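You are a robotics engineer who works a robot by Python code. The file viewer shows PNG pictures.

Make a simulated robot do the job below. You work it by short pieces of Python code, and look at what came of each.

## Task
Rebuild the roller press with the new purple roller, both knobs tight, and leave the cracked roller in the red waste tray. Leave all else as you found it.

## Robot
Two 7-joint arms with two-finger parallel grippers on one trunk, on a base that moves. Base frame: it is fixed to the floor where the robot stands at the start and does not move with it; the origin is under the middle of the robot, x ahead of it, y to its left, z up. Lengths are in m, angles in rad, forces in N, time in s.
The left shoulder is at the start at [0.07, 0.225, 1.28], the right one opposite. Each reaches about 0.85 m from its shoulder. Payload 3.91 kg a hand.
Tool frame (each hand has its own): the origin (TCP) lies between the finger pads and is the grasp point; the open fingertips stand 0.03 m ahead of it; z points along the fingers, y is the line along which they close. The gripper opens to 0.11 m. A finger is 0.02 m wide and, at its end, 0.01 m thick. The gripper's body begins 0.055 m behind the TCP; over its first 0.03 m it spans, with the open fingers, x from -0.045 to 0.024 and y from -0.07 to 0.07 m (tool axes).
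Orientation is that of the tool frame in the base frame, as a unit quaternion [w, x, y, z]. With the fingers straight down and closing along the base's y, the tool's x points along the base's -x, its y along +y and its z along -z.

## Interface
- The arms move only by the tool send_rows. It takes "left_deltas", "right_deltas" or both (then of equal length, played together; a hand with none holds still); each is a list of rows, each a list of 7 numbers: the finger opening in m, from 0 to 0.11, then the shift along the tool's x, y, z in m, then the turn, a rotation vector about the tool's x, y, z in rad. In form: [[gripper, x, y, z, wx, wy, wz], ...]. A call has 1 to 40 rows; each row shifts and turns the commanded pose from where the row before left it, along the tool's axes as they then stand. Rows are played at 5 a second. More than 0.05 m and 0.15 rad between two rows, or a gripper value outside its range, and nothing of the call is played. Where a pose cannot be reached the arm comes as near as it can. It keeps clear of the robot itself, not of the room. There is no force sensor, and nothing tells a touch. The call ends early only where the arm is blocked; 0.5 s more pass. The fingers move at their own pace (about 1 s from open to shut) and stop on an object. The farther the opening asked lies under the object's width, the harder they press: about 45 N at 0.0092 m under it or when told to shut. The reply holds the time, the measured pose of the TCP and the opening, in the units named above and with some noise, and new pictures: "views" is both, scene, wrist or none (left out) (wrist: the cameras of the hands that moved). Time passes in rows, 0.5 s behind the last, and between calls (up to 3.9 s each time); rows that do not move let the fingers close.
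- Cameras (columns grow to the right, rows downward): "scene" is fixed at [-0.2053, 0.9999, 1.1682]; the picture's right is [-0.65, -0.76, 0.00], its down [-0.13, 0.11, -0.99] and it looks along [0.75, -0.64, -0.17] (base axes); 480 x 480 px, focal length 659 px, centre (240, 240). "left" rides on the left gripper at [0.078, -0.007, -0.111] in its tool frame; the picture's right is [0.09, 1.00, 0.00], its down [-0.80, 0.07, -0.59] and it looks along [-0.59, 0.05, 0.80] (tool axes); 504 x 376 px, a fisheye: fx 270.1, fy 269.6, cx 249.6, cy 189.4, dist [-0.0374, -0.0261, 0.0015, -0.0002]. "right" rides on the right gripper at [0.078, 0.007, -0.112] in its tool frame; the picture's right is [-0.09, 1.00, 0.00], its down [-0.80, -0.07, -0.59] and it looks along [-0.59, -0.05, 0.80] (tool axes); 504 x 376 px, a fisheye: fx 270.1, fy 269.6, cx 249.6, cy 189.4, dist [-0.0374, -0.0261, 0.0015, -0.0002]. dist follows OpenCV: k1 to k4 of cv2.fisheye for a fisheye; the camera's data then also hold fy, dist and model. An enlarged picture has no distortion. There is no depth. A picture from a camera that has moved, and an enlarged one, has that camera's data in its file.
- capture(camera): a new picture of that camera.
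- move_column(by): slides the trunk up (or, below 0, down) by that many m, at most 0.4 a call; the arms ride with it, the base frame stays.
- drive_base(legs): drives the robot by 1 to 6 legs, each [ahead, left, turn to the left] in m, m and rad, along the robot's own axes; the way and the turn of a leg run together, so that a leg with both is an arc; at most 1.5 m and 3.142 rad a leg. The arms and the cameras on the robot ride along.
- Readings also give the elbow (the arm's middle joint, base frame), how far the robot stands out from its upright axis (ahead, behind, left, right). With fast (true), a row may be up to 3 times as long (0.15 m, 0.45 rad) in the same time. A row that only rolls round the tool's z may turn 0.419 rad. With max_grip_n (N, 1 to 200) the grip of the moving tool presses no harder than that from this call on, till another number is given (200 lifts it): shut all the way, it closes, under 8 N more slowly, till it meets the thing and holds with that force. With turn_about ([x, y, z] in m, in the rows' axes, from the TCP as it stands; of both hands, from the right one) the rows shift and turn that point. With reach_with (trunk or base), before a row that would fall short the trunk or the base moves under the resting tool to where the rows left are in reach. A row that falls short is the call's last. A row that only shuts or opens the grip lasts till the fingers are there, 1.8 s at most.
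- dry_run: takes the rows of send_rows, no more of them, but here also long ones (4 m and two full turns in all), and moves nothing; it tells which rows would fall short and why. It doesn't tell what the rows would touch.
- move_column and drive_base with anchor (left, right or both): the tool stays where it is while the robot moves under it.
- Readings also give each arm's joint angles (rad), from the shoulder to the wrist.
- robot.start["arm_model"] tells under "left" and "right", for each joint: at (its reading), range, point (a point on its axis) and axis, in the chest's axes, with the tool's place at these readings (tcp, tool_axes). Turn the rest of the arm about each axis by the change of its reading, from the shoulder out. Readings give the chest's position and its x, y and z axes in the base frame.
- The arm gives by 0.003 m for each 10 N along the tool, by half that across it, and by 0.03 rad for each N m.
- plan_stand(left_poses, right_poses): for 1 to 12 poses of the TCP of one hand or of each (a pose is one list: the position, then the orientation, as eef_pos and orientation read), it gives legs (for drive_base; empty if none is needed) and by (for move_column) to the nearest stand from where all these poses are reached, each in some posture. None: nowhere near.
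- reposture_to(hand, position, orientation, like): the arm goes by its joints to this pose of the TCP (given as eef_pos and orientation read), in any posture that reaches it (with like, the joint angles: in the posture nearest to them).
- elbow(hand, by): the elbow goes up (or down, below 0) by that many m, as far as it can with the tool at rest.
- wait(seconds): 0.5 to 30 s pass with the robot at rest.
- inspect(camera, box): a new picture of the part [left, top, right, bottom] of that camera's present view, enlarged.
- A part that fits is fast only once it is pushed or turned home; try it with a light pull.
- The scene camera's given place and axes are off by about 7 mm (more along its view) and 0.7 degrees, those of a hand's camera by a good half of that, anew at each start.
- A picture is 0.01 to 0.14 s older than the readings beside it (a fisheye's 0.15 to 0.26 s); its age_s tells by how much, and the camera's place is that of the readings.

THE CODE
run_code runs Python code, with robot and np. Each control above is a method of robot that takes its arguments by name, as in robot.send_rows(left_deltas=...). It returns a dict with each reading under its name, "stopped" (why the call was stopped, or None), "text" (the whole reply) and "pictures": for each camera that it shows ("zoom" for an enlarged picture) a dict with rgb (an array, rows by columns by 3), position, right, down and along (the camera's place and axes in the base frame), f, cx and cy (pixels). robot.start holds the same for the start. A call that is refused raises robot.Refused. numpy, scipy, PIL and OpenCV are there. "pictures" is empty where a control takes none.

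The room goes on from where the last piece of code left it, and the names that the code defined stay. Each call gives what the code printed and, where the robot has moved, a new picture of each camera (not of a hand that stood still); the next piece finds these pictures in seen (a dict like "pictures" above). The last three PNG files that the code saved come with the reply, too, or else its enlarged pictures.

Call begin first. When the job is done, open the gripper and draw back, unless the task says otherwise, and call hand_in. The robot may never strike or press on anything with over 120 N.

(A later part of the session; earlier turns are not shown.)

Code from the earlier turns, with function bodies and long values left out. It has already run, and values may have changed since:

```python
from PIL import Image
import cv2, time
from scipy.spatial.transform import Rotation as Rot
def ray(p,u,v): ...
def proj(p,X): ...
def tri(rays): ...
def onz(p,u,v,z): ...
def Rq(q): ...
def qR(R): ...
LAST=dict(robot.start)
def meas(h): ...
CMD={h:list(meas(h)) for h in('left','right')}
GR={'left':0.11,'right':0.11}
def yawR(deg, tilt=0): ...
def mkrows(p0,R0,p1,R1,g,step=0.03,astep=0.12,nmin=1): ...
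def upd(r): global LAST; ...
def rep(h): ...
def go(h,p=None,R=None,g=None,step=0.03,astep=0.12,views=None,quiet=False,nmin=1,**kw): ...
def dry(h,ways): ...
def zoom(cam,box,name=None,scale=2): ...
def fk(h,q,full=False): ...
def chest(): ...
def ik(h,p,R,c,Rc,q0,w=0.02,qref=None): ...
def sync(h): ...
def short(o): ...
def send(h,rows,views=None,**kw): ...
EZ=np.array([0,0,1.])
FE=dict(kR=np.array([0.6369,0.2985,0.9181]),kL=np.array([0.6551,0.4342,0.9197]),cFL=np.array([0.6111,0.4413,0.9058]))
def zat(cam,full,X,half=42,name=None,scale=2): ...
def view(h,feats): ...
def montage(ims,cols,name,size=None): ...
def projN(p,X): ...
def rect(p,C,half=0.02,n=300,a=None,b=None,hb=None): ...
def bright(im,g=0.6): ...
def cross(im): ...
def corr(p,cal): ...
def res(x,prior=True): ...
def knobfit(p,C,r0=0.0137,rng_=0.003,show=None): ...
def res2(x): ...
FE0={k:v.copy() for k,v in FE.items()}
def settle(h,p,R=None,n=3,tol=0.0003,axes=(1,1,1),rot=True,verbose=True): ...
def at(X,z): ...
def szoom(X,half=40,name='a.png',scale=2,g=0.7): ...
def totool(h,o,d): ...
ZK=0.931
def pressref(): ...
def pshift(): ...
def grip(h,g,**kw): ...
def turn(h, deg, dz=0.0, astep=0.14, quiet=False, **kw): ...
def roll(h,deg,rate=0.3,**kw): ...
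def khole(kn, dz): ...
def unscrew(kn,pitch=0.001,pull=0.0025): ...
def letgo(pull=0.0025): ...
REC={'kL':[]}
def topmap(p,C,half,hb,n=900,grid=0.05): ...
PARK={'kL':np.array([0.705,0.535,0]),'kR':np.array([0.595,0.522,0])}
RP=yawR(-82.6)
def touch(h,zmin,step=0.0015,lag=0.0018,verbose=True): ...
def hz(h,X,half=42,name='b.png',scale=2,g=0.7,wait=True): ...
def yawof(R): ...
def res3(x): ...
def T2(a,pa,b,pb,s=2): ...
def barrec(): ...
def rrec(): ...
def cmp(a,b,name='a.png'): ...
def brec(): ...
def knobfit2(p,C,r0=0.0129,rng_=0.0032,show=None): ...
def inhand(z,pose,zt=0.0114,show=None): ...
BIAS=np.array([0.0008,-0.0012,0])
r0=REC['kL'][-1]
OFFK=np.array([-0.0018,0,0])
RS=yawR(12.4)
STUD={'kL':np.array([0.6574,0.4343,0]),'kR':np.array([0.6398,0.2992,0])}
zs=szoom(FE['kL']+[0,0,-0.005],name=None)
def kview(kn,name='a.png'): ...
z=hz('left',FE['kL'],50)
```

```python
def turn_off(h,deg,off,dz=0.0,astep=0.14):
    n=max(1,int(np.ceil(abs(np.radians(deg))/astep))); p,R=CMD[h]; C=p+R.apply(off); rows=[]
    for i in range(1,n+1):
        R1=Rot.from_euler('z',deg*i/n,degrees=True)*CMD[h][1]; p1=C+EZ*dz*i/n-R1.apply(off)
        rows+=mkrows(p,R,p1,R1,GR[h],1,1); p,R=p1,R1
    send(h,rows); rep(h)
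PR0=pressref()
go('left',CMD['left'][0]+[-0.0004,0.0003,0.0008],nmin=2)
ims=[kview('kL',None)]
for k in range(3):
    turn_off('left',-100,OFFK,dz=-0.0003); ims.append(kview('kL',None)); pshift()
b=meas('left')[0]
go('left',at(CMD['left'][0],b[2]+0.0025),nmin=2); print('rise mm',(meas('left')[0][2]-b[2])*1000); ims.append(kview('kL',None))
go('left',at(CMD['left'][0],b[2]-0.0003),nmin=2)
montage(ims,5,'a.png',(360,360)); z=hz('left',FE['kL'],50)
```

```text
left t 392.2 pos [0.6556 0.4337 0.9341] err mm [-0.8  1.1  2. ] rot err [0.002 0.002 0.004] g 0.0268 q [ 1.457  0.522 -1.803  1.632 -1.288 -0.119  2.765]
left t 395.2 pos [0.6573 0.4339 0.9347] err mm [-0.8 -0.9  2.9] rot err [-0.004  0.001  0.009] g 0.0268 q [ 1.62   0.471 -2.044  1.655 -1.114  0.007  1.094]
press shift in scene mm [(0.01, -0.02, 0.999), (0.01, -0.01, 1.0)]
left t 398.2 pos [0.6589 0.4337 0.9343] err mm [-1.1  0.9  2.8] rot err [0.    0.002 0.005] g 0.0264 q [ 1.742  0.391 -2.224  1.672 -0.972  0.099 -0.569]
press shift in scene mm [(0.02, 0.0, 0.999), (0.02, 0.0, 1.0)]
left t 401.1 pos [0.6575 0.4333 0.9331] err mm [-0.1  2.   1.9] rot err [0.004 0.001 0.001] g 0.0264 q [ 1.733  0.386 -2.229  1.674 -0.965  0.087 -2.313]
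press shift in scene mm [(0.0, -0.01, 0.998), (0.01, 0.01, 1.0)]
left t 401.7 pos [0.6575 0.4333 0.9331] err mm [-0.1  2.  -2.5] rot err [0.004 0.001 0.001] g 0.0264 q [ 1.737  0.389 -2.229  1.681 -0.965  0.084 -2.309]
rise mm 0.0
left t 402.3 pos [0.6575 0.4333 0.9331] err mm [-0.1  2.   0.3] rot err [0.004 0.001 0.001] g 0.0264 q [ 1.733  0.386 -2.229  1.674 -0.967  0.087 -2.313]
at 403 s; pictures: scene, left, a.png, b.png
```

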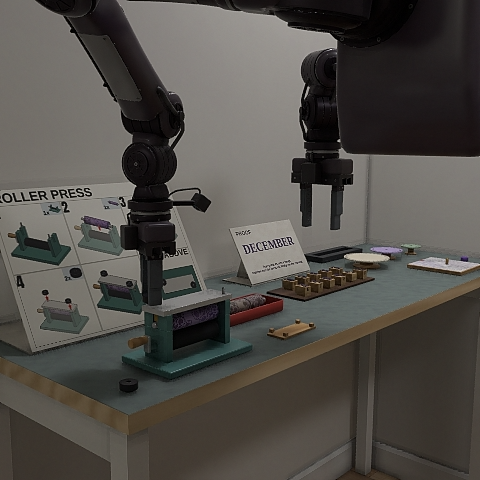

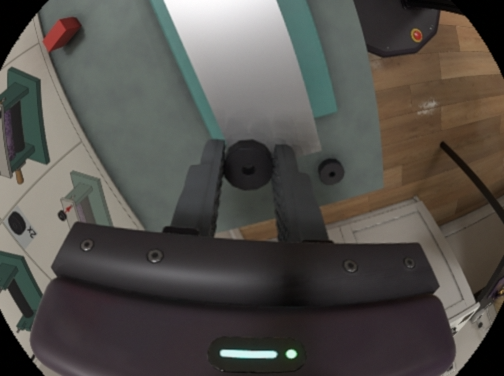

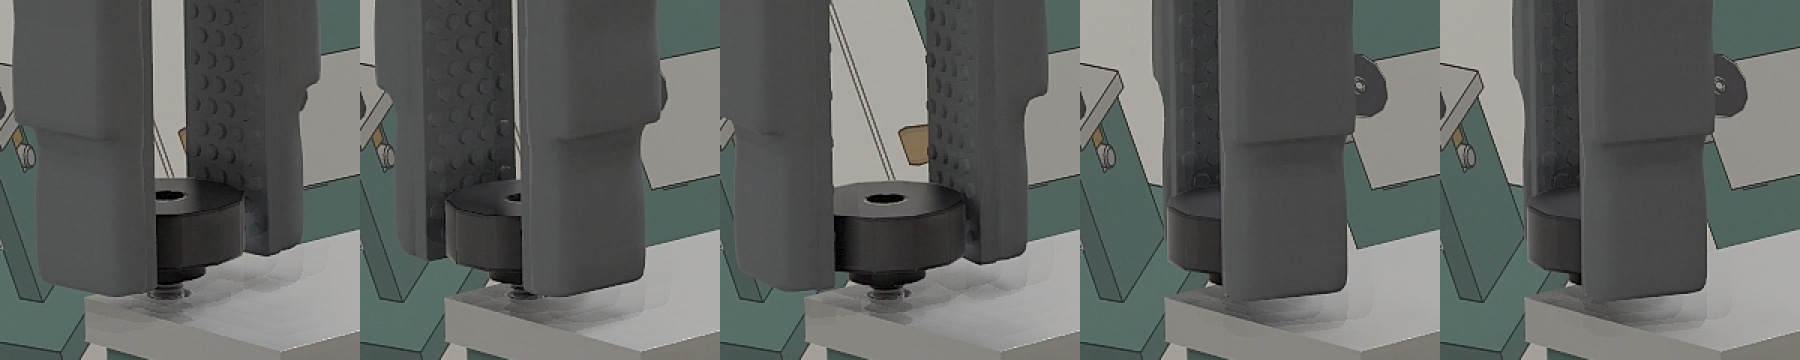

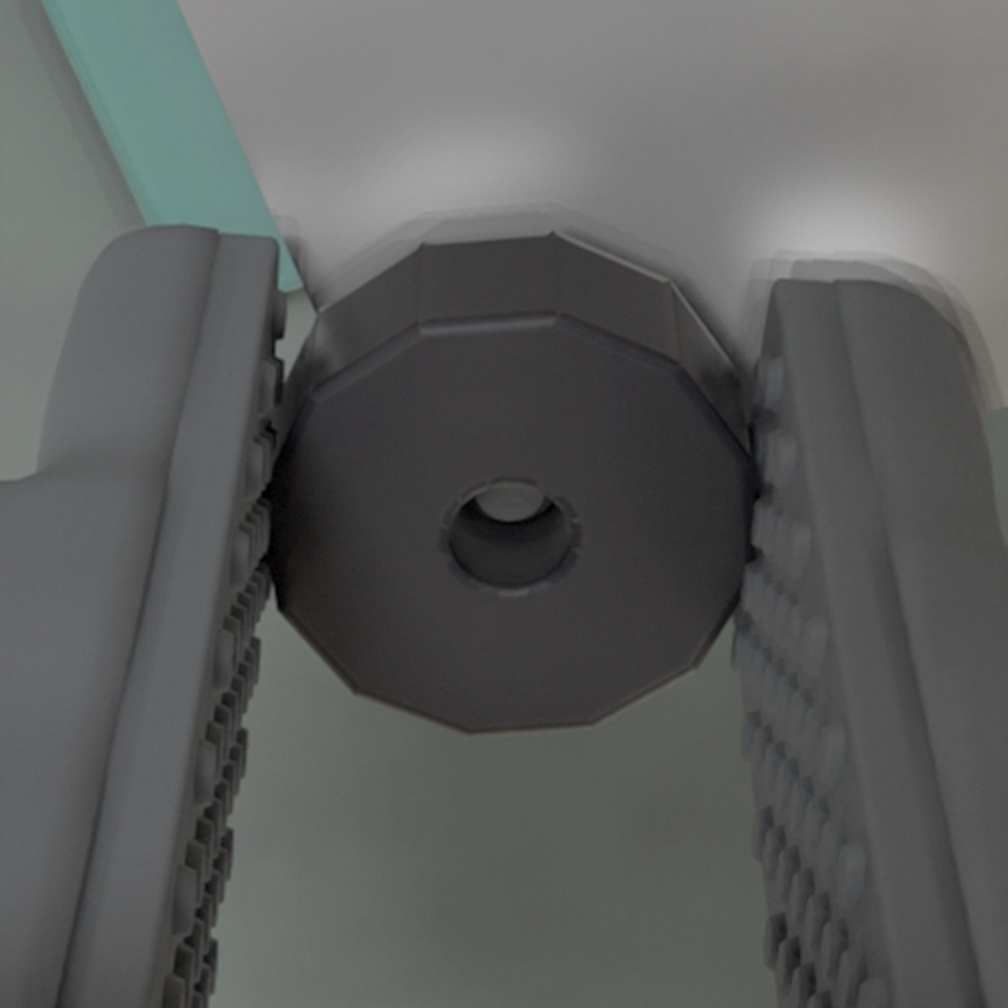

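```python
def holeyx(kn,z=None):
    z=szoom(FE0[kn]+[0,0,-0.005],name=None) if z is None else z
    g=cv2.GaussianBlur(z['rgb'].astype(np.float32).mean(2),(0,0),0.8)
    x0,y0={'kL':(221,274),'kR':(219,277)}[kn]
    w=g[y0-20:y0+6,x0-14:x0+14]; m=np.clip(np.percentile(w,45)*0.5-w,0,None)
    n,lab=cv2.connectedComponents((m>0).astype(np.uint8)); k=np.argmax([m[lab==i].sum() if i else 0 for i in range(n)]); m=m*(lab==k)
    yy,xx=np.mgrid[y0-20:y0+6,x0-14:x0+14]
    return round(float((m*yy).sum()/m.sum()),2),round(float((m*xx).sum()/m.sum()),2)
SCR={'kL':300.}
def regrasp(kn,zk,yaw=12.4,back=None,force=30):
    grip('left',0.04)
    if back: roll('left',back,0.41)
    go('left',at(STUD[kn],zk)+BIAS,yawR(yaw),nmin=2,quiet=True)
    h=holeyx(kn); im=kview(kn,None)
    grip('left',0.0,max_grip_n=force); print(kn,'deg',SCR[kn],'hole',h,'grip',meas('left')[0],LAST['left_grip_width'],'J7',LAST['left_joint angles'][6]); return im
ims=[]
for k in range(3):
    ims.append(regrasp('kL',ZK+0.0039-SCR['kL']/360*0.001-0.0002,back=300))
    roll('left',-300,0.25); SCR['kL']+=300; rep('left'); pshift()
grip('left',0.04); roll('left',300,0.41); print(holeyx('kL')); ims.append(kview('kL',None))
montage(ims,4,'a.png',(440,440)); z=hz('left',FE['kL'],42); print(knobfit2(z,FE['kL']+[0,0,0.0005]))
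```

```text
kL deg 300.0 hole (262.78, 219.88) grip [0.6584 0.4334 0.9352] 0.0253 J7 2.721
left t 413.7 pos [0.6568 0.4342 0.9341] err mm [-1.4  1.1  0.2] rot err [-0.002 -0.001  0.001] g 0.0253 q [ 1.765  0.379 -2.265  1.688 -0.93   0.105 -2.3  ]
press shift in scene mm [(0.01, 0.0, 0.998), (0.02, -0.0, 1.0)]
kL deg 600.0 hole (265.88, 219.72) grip [0.6577 0.4343 0.9344] 0.027 J7 2.724
left t 424.1 pos [0.6567 0.4339 0.9334] err mm [-1.5  0.8  0.4] rot err [ 0.001 -0.002  0.001] g 0.0268 q [ 1.745  0.387 -2.239  1.681 -0.956  0.094 -2.309]
press shift in scene mm [(0.01, 0.01, 0.998), (0.01, 0.01, 1.0)]
kL deg 900.0 hole (269.0, 220.0) grip [0.6573 0.4344 0.9333] 0.0268 J7 2.717
left t 435.0 pos [0.6574 0.4338 0.9315] err mm [-0.8  0.7 -0.7] rot err [ 0.002 -0.003  0.003] g 0.0267 q [ 1.744  0.384 -2.25   1.677 -0.942  0.093 -2.309]
press shift in scene mm [(0.0, 0.0, 0.998), (0.01, 0.01, 1.0)]
(272.05, 220.05)
(array([0.6574, 0.434 , 0.9201]), np.float64(0.012980705992665034), np.float64(16.081748730195443), np.float64(0.538733184337616))
at 439 s; pictures: scene, left, a.png, b.png
```

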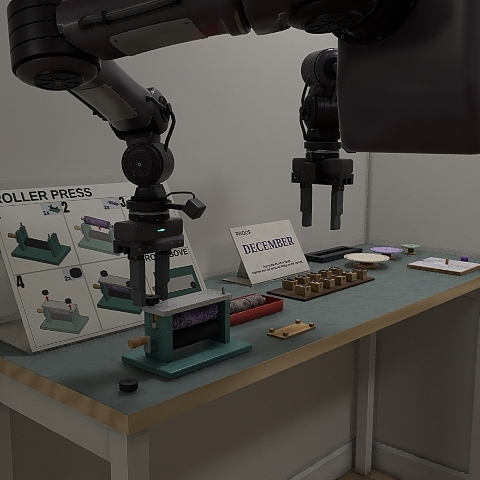

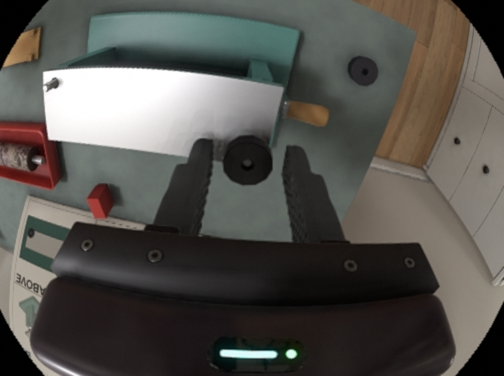

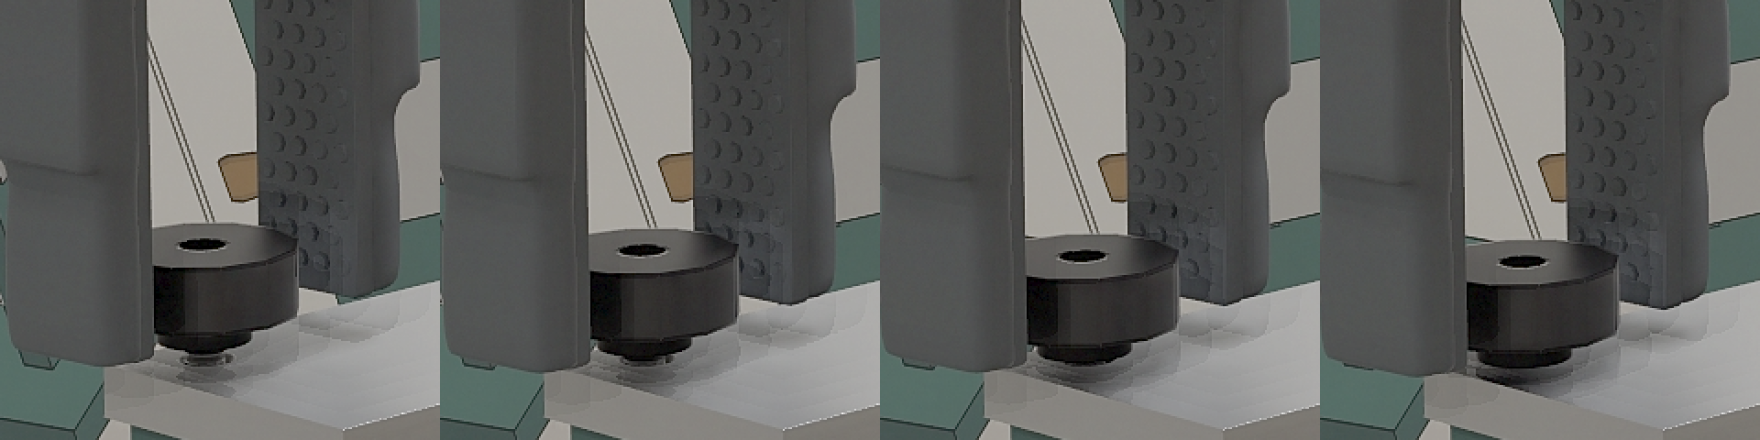

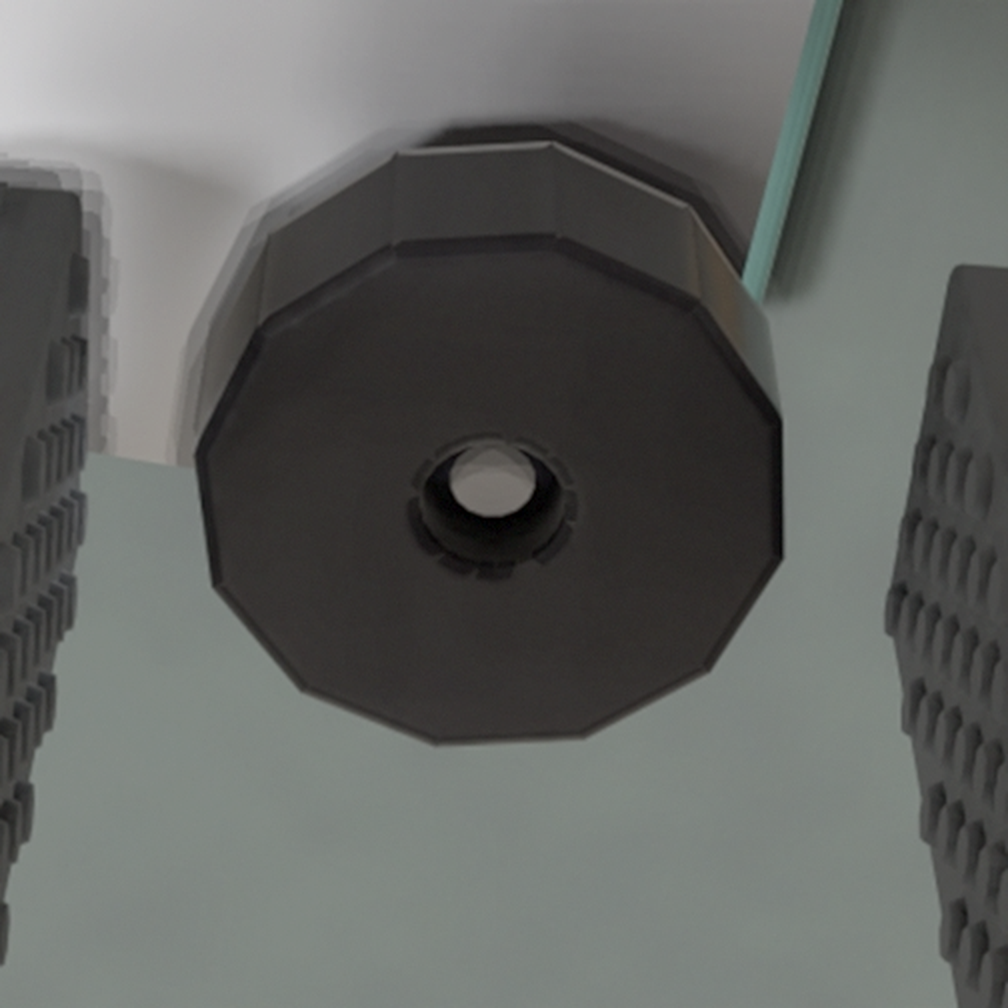

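```python
go('left',at(CMD['left'][0],0.98),step=0.015,quiet=True)
go('left',at(PARK['kR'],0.98),RP,g=0.045,quiet=True)
go('left',at(PARK['kR'],0.862)+[0,-0.002,0],RP,step=0.02)
z=hz('left',at(PARK['kR'],0.82),42,name=None); f=knobfit2(z,at(PARK['kR'],0.8196)); print(f); FE['pR']=f[0]
go('left',at(FE['pR'],0.8325)+[0.0008,-0.0015,0],RP,step=0.008)
z=hz('left',FE['pR'],42,name=None); print('before',inhand(z,meas('left'),zt=meas('left')[0][2]-0.8196))
zs=szoom(at(PARK['kR'],0.82))
```

```text
left t 445.7 pos [0.5888 0.523  0.8622] err mm [-1.2  3.   0.2] rot err [-0.002  0.007  0.001] g 0.0446 q [ 1.496  0.744 -2.161  1.775 -0.951 -0.175  0.99 ]
(array([0.5887, 0.5199, 0.8196]), np.float64(0.013007723794037954), np.float64(22.28406393489356), np.float64(0.9887875914573669))
left t 447.3 pos [0.5885 0.5201 0.8314] err mm [-1.   1.7 -1.1] rot err [0.001 0.004 0.001] g 0.0446 q [ 1.414  0.696 -2.173  1.684 -0.883 -0.194  0.955]
before (array([-0.17,  0.21, 12.1 ]), np.float64(12.95), np.float64(22.8), np.float64(0.95))
at 448 s; pictures: scene, left, a.png
```

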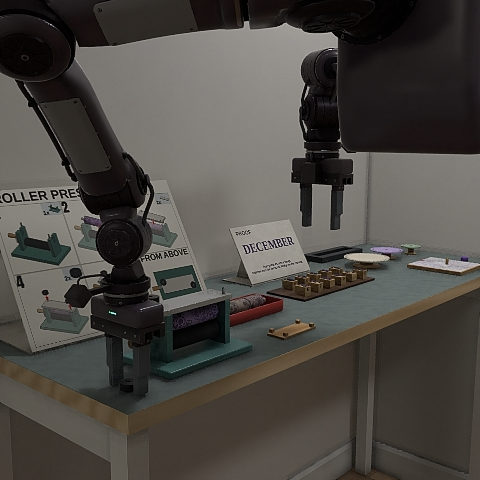

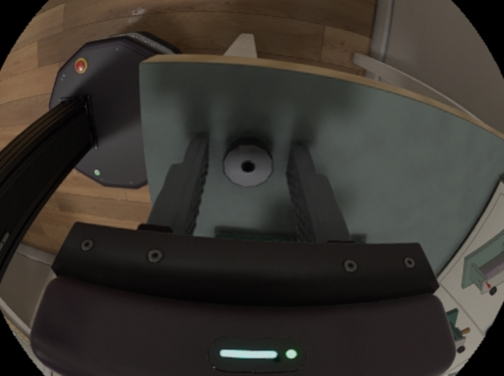

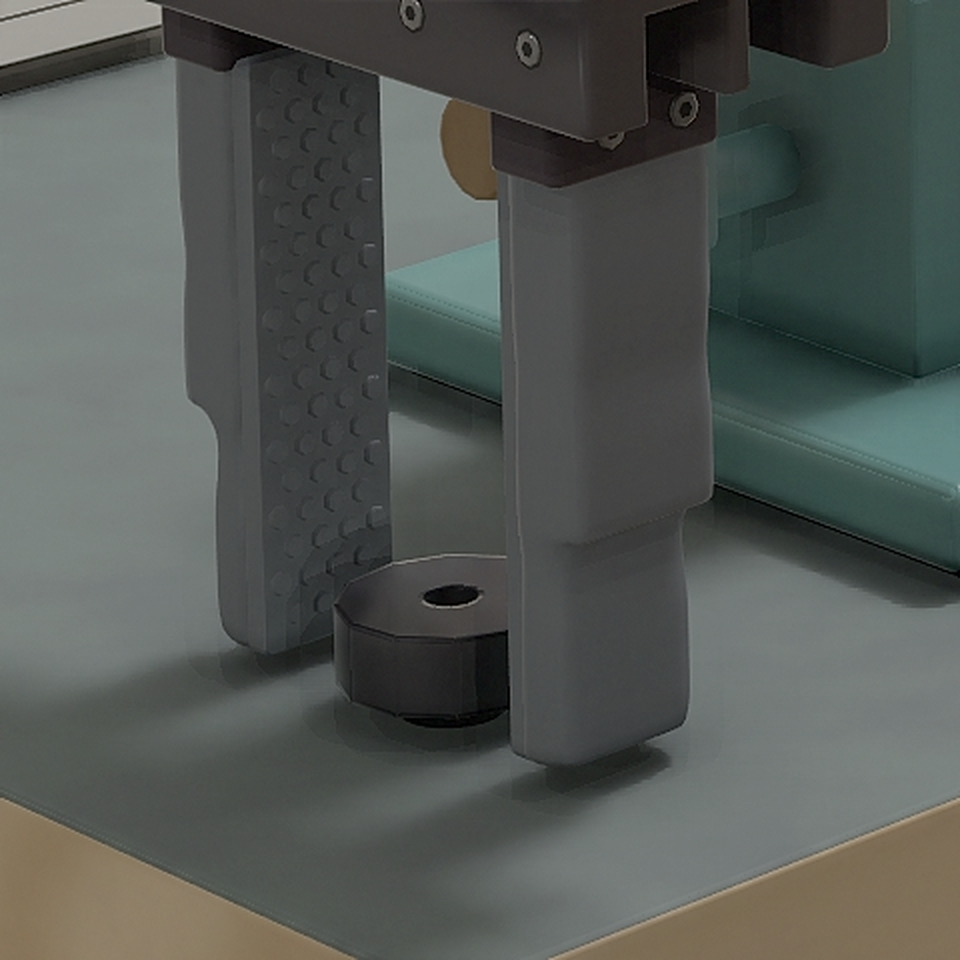

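```python
grip('left',0.0,max_grip_n=12); rep('left'); grip('left',0.0,max_grip_n=25)
go('left',CMD['left'][0]+[0,0,0.012],step=0.004,quiet=True)
z=hz('left',meas('left')[0]-[0,0,0.0114],42,name=None); ih=inhand(z,meas('left'),zt=0.012); print('held',ih)
OFFK=np.array([ih[0][0]/1000*0.8,0,0]); RS=yawR(-17.6)
go('left',at(CMD['left'][0],0.98),step=0.025,quiet=True)
go('left',at(STUD['kR'],0.98)-RS.apply(OFFK)+BIAS,RS)
go('left',at(CMD['left'][0],0.9631),step=0.006); print('knob at',meas('left')[0]+RS.apply(OFFK))
z=hz('left',FE['kR'],50)
go('left',at(CMD['left'][0],0.947),step=0.004); print('knob at',meas('left')[0]+RS.apply(OFFK))
kview('kR')
```

```text
left t 449.7 pos [0.5891 0.5201 0.8323] err mm [-0.4  1.7 -0.2] rot err [ 0.001  0.002 -0.   ] g 0.0271 q [ 1.412  0.698 -2.171  1.689 -0.88  -0.199  0.956]
held (array([-0.44,  0.4 , 12.  ]), np.float64(12.9), np.float64(22.7), np.float64(0.95))
left t 457.2 pos [0.6399 0.2993 0.9802] err mm [-0.4  1.2  0.2] rot err [ 0.     0.    -0.002] g 0.0263 q [ 1.607  0.15  -1.89   1.597 -1.253  0.024  2.576]
left t 458.4 pos [0.6403 0.2999 0.9629] err mm [ 0.   1.8 -0.2] rot err [ 0.     0.    -0.002] g 0.0263 q [ 1.571  0.134 -1.923  1.564 -1.216  0.     2.559]
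knob at [0.6406 0.2998 0.9629]
left t 460.2 pos [0.6388 0.3002 0.9474] err mm [-1.5  2.1  0.4] rot err [ 0.     0.    -0.002] g 0.0263 q [ 1.539  0.126 -1.941  1.538 -1.194 -0.021  2.545]
knob at [0.6391 0.3001 0.9474]
at 460 s; pictures: scene, left, b.png, a.png
```

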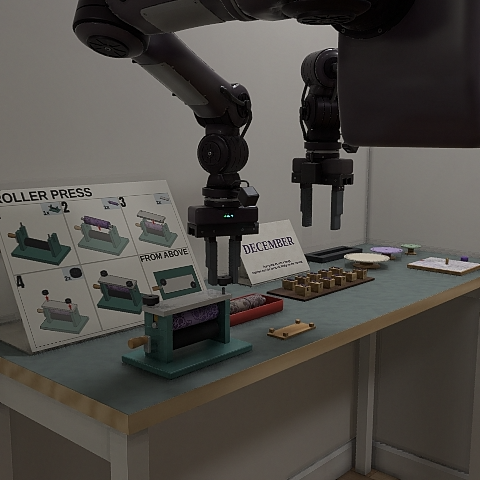

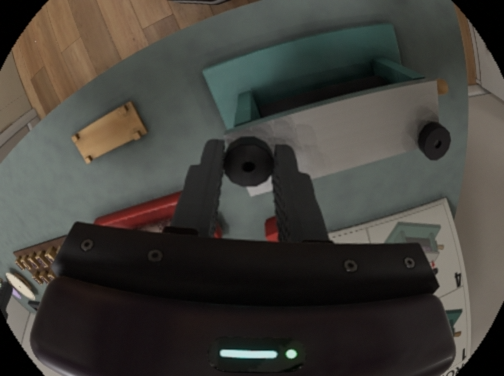

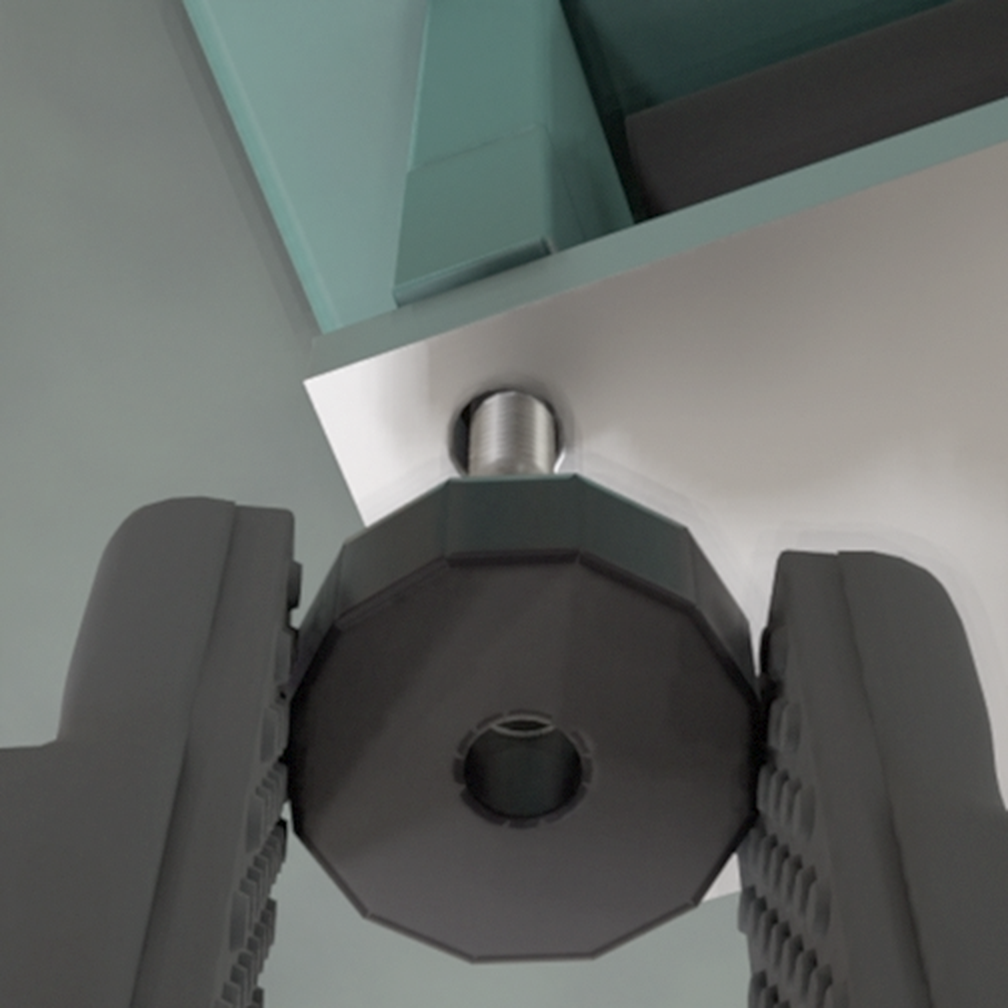

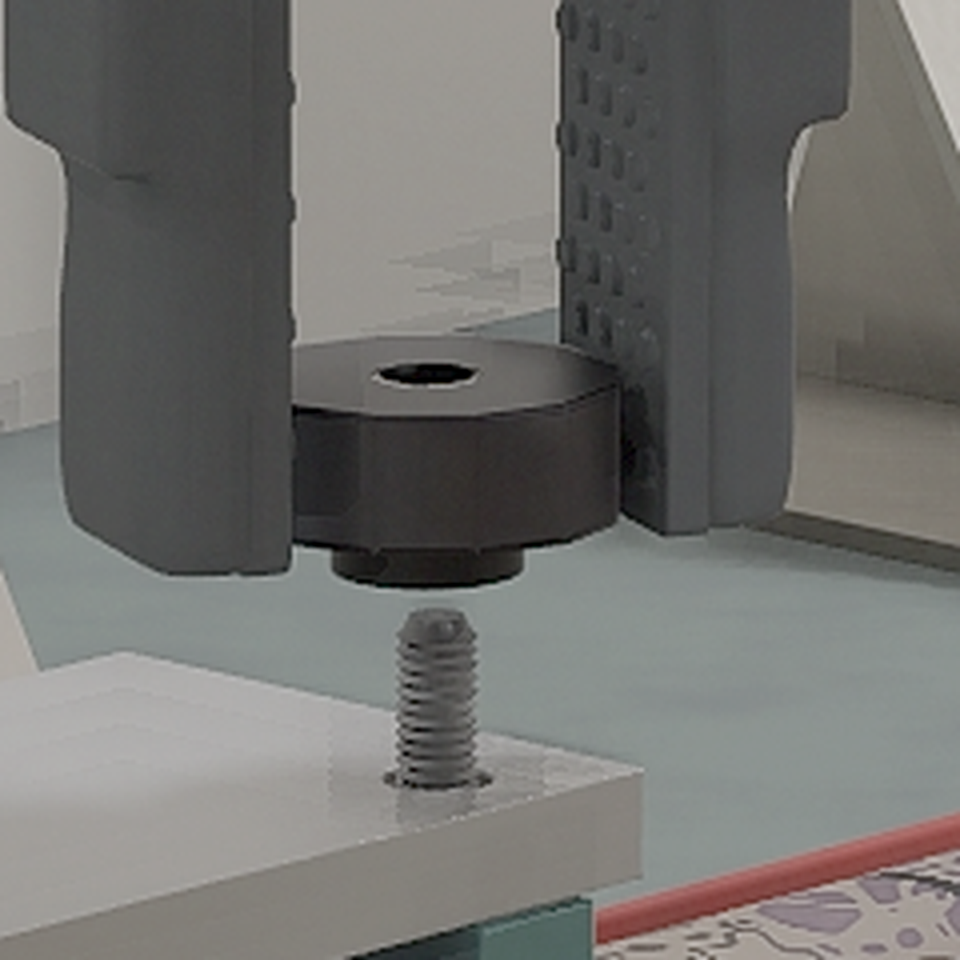

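```python
go('left',CMD['left'][0]+[-0.0002,-0.0009,-0.0015],nmin=2); print('knob at',meas('left')[0]+RS.apply(OFFK)); i0=kview('kR',None)
t_=touch('left',0.929,step=0.0012,lag=0.002); rep('left'); print('knob at',meas('left')[0]+RS.apply(OFFK))
montage([i0,kview('kR',None)],2,'a.png',(720,720)); print(holeyx('kR')); pshift()
```

```text
left t 460.9 pos [0.6405 0.2989 0.9454] err mm [ 0.4  1.7 -0.1] rot err [ 0.     0.    -0.002] g 0.0263 q [ 1.538  0.122 -1.943  1.532 -1.192 -0.023  2.543]
knob at [0.6408 0.2988 0.9454]
touch [(0.9443, 0.9447), (0.9431, 0.9437), (0.9419, 0.9421), (0.9407, 0.9418), (0.9395, 0.9405), (0.9383, 0.939), (0.9371, 0.9379), (0.9359, 0.9364), (0.9347, 0.9356), (0.9335, 0.9356)]
left t 465.8 pos [0.6393 0.2989 0.9356] err mm [-0.8  1.7  2.1] rot err [-0.002  0.    -0.002] g 0.0262 q [ 1.517  0.115 -1.953  1.511 -1.176 -0.035  2.531]
knob at [0.6396 0.2988 0.9356]
(262.95, 219.56)
press shift in scene mm [(0.87, 0.56, 0.853), (0.06, 0.01, 0.98)]
at 466 s; pictures: scene, left, a.png
```

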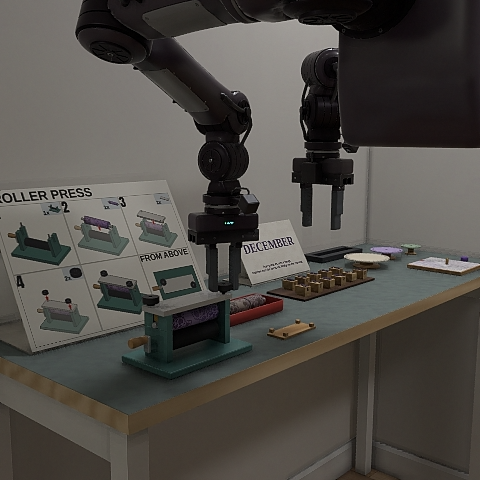

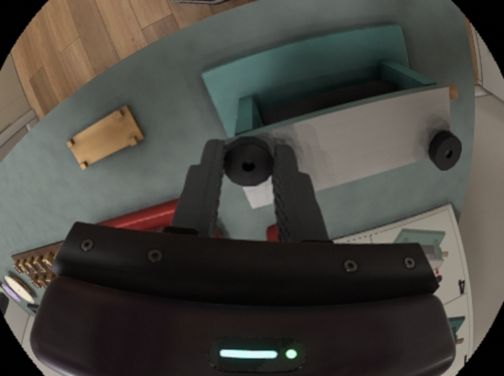

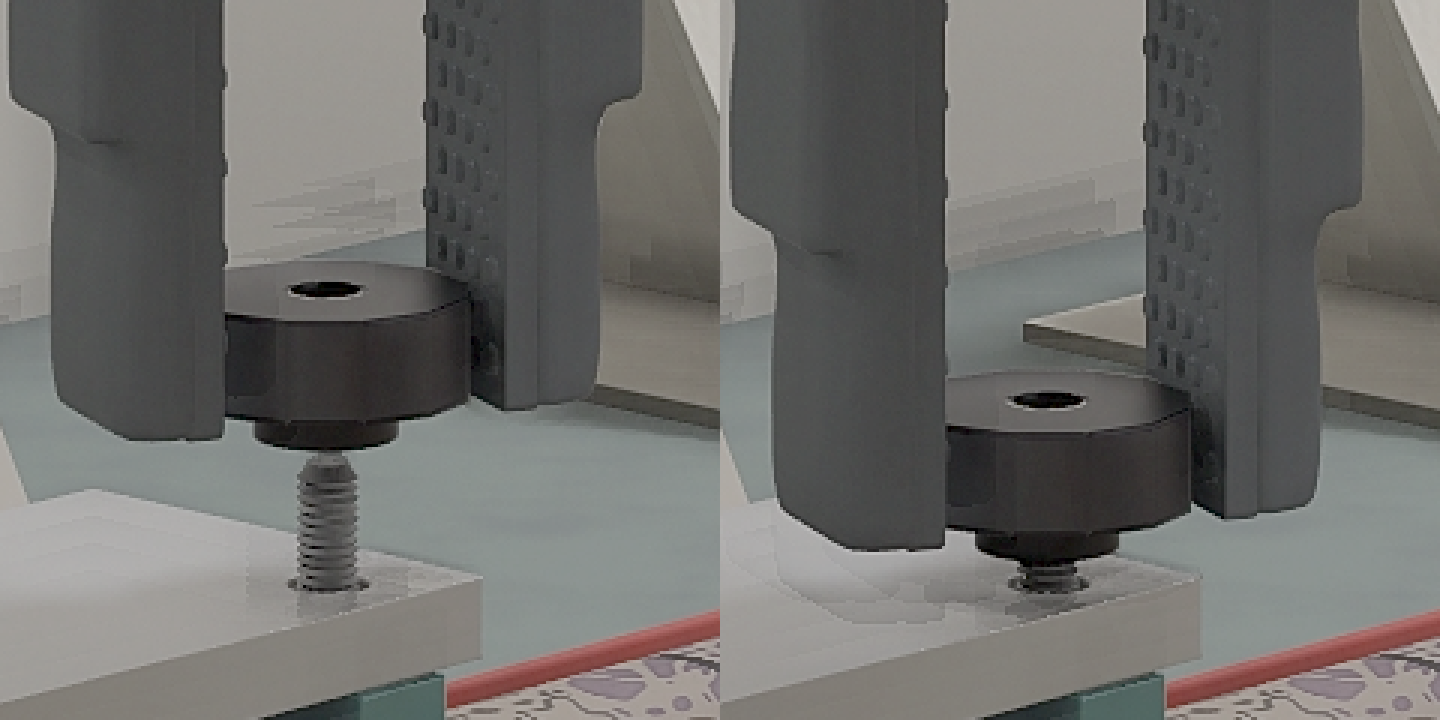

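```python
PR0=pressref()
turn_off('left',-150,OFFK,dz=-0.0004); turn_off('left',-150,OFFK,dz=-0.0004); pshift(); SCR['kR']=300.
b=meas('left')[0]
go('left',at(CMD['left'][0],b[2]+0.0025),nmin=2,quiet=True); rise=(meas('left')[0][2]-b[2])*1000; print('rise mm',rise)
go('left',at(CMD['left'][0],b[2]-0.0003),nmin=2,quiet=True)
ims=[]
if rise<0.6:
    for k in range(3):
        ims.append(regrasp('kR',ZK+0.0039-SCR['kR']/360*0.001-0.0002,yaw=-17.6,back=300))
        roll('left',-300,0.25); SCR['kR']+=300; rep('left'); pshift()
    grip('left',0.04); roll('left',300,0.41); print(holeyx('kR')); ims.append(kview('kR',None))
    montage(ims,4,'a.png',(440,440)); z=hz('left',FE['kR'],42); print(knobfit2(z,FE['kR']+[0,0,0.0005]))
```

```text
left t 470.0 pos [0.6391 0.2988 0.9351] err mm [-1.6  1.6  2. ] rot err [0.002 0.002 0.002] g 0.0262 q [ 1.763 -0.026 -2.271  1.576 -0.866  0.187  0.119]
left t 474.1 pos [0.6399 0.2988 0.9343] err mm [-0.2  1.9  1.6] rot err [0.001 0.003 0.003] g 0.0262 q [ 1.782 -0.044 -2.304  1.581 -0.827  0.199 -2.477]
press shift in scene mm [(0.11, 0.09, 0.984), (0.0, -0.04, 0.981)]
rise mm 0.09999999999998899
kR deg 300.0 hole (265.65, 219.01) grip [0.639  0.2993 0.9349] 0.0254 J7 2.464
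left t 486.0 pos [0.6397 0.2996 0.9344] err mm [-0.9  1.6  0.5] rot err [-0.001  0.002  0.007] g 0.0254 q [ 1.798 -0.051 -2.32   1.588 -0.805  0.213 -2.463]
press shift in scene mm [(0.09, 0.09, 0.986), (-0.01, -0.04, 0.981)]
kR deg 600.0 hole (268.52, 218.94) grip [0.6403 0.2979 0.935 ] 0.0269 J7 2.473
left t 496.7 pos [0.6396 0.2998 0.9346] err mm [-1.   1.8  1.6] rot err [ 0.    -0.     0.001] g 0.0265 q [ 1.775 -0.042 -2.304  1.578 -0.826  0.197 -2.485]
press shift in scene mm [(0.06, 0.08, 0.988), (-0.03, -0.04, 0.981)]
kR deg 900.0 hole (271.44, 218.72) grip [0.6392 0.2989 0.9337] 0.0266 J7 2.459
left t 507.1 pos [0.6399 0.2996 0.9333] err mm [-0.7  1.6  1.1] rot err [-0.004  0.005  0.003] g 0.0266 q [ 1.782 -0.047 -2.318  1.578 -0.808  0.209 -2.477]
press shift in scene mm [(0.02, 0.08, 0.988), (-0.05, -0.04, 0.981)]
(274.22, 218.98)
(array([0.6398, 0.2995, 0.9201]), np.float64(0.012915050251067093), np.float64(14.570910820024658), np.float64(0.7176457643508911))
at 511 s; pictures: scene, left, a.png, b.png
```

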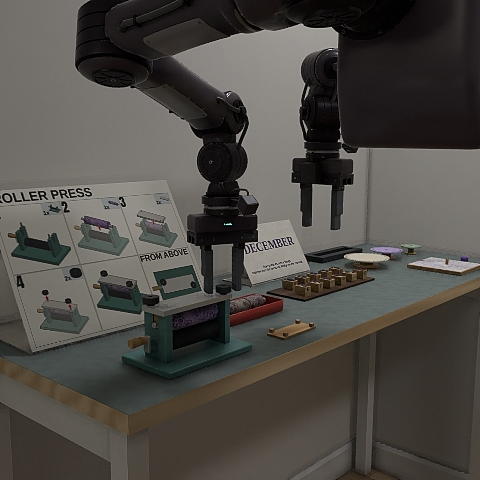

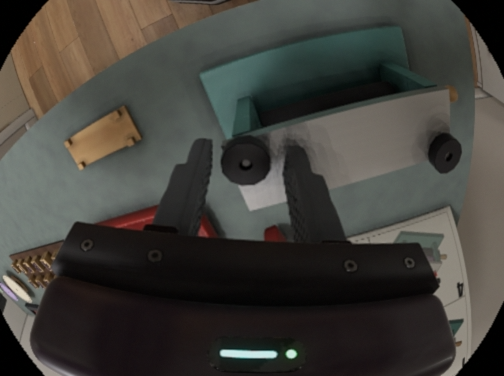

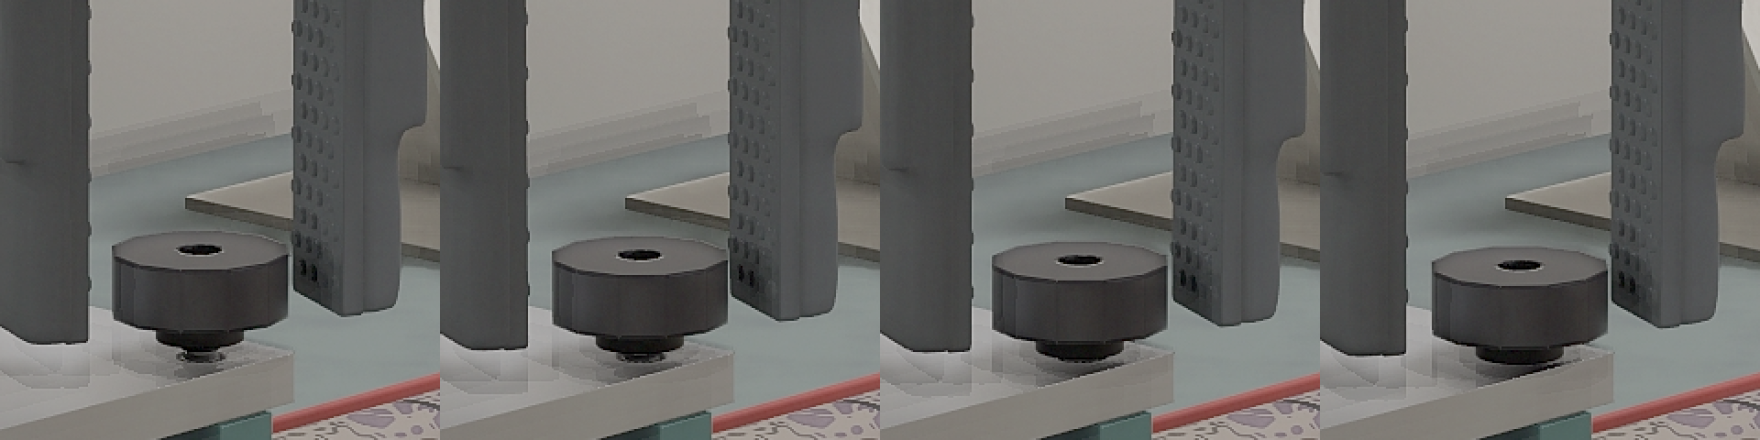

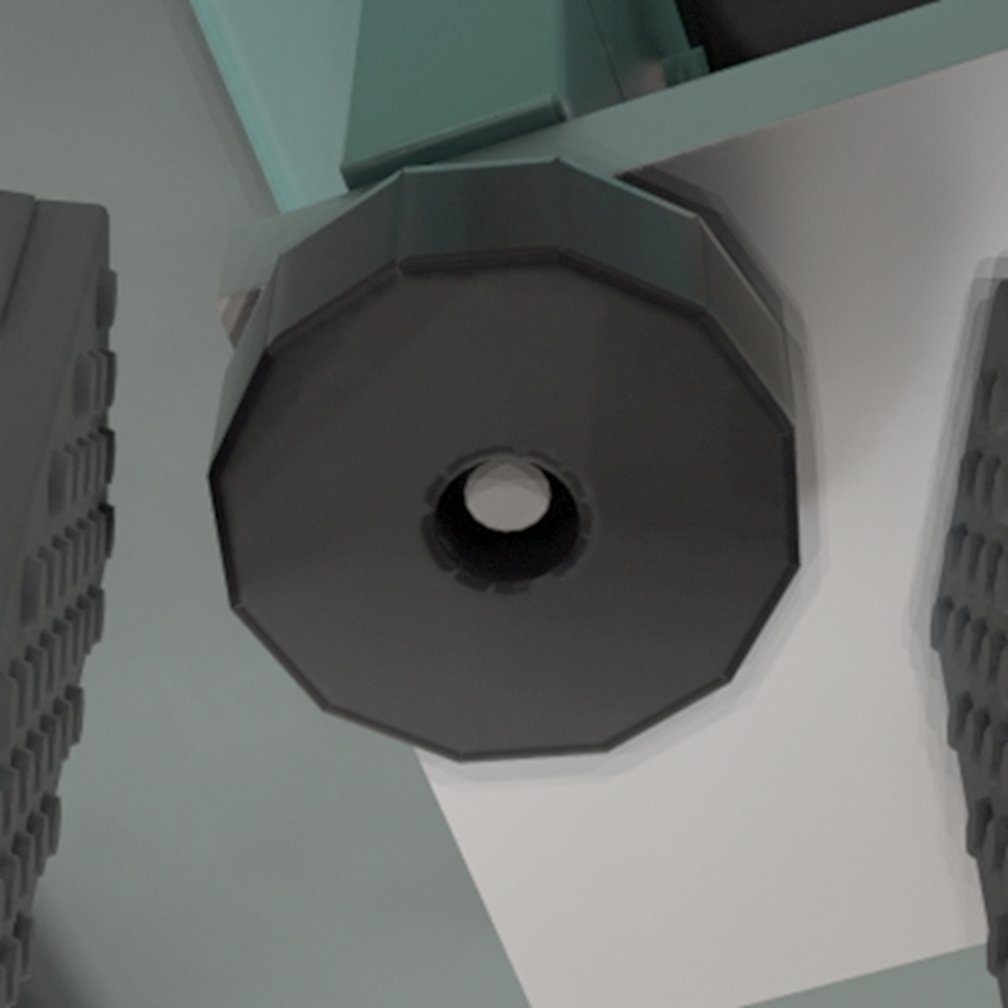

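```python
def yerr(): return float((meas('left')[1]*CMD['left'][1].inv()).as_rotvec()[2])
def tighten(kn,other,step,nmax,lim=0.02):
    h0=holeyx(other); done=0
    for k in range(nmax):
        turn('left',-step,astep=0.07,quiet=True); done+=step
        z=hz('left',FE[kn],42,name=None); X,r_,ph,s_=knobfit2(z,FE[kn],rng_=0.0012)
        h=holeyx(other); e=yerr()
        print(done,'yaw err',round(e,4),'phase',round(ph,1),'rel',round((ph+yawof(meas('left')[1]))%30,1),'fit',round(s_,2),'other knob',h,'g',LAST['left_grip_width'],'J7',LAST['left_joint angles'][6],meas('left')[0])
        if e>lim or abs(h[1]-h0[1])>2.0: print('stop'); return done,True
    return done,False
regrasp('kR',ZK+0.0004,yaw=-17.6,force=30)
roll('left',-160,0.2); rep('left'); SCR['kR']+=160
dn,st=tighten('kR','kL',8,16); SCR['kR']+=dn
kview('kR'); z=hz('left',FE['kR'],42)
```

```text
kR deg 1200.0 hole (274.21, 218.95) grip [0.6385 0.2987 0.9331] 0.0253 J7 2.464
left t 516.8 pos [0.6382 0.2987 0.9326] err mm [-2.4  0.7  1.2] rot err [0.002 0.004 0.004] g 0.0253 q [ 1.763 -0.03  -2.283  1.574 -0.852  0.192 -0.056]
8 yaw err 0.0017 phase 3.4 rel 27.9 fit 0.53 other knob (272.21, 219.7) g 0.0253 J7 -0.188 [0.6382 0.2987 0.9326]
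16 yaw err 0.0008 phase 13.4 rel 29.9 fit 0.35 other knob (272.21, 219.73) g 0.0253 J7 -0.344 [0.6381 0.2987 0.9326]
24 yaw err 0.0006 phase 21.8 rel 0.2 fit 0.35 other knob (272.21, 219.67) g 0.0253 J7 -0.466 [0.6381 0.2987 0.9326]
32 yaw err 0.001 phase 29.3 rel 29.8 fit 0.35 other knob (272.21, 219.66) g 0.0253 J7 -0.616 [0.638  0.2989 0.9324]
40 yaw err 0.0026 phase 7.2 rel 29.8 fit 0.34 other knob (272.21, 219.62) g 0.0253 J7 -0.738 [0.638  0.2989 0.9324]
48 yaw err 0.0037 phase 13.0 rel 27.6 fit 0.34 other knob (272.22, 219.63) g 0.0253 J7 -0.895 [0.638  0.299  0.9324]
56 yaw err -0.0007 phase 21.3 rel 27.6 fit 0.35 other knob (272.21, 219.64) g 0.0253 J7 -1.021 [0.6381 0.299  0.9324]
64 yaw err -0.0026 phase 29.0 rel 27.3 fit 0.35 other knob (272.19, 219.66) g 0.0253 J7 -1.18 [0.6381 0.2991 0.9324]
72 yaw err -0.0006 phase 7.1 rel 27.5 fit 0.35 other knob (272.21, 219.62) g 0.0253 J7 -1.302 [0.6382 0.2991 0.9324]
80 yaw err 0.0018 phase 14.9 rel 27.4 fit 0.27 other knob (272.19, 219.64) g 0.0253 J7 -1.459 [0.6382 0.2991 0.9324]
88 yaw err 0.0067 phase 22.8 rel 27.6 fit 0.2 other knob (272.19, 219.57) g 0.0253 J7 -1.58 [0.6383 0.2991 0.9324]
96 yaw err 0.0006 phase 1.1 rel 27.5 fit 0.24 other knob (272.18, 219.55) g 0.0253 J7 -1.745 [0.6383 0.2991 0.9323]
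104 yaw err 0.0027 phase 6.0 rel 24.6 fit 0.27 other knob (272.18, 219.55) g 0.0253 J7 -1.862 [0.6382 0.299  0.9323]
112 yaw err -0.0005 phase 16.1 rel 26.5 fit 0.29 other knob (272.17, 219.54) g 0.0253 J7 -2.018 [0.6383 0.2991 0.9323]
120 yaw err 0.0048 phase 24.5 rel 27.1 fit 0.3 other knob (272.18, 219.55) g 0.0253 J7 -2.135 [0.6383 0.2991 0.9323]
128 yaw err 0.002 phase 3.8 rel 28.3 fit 0.29 other knob (272.18, 219.46) g 0.0253 J7 -2.295 [0.6384 0.2991 0.9323]
at 537 s; pictures: scene, left, a.png, b.png
```

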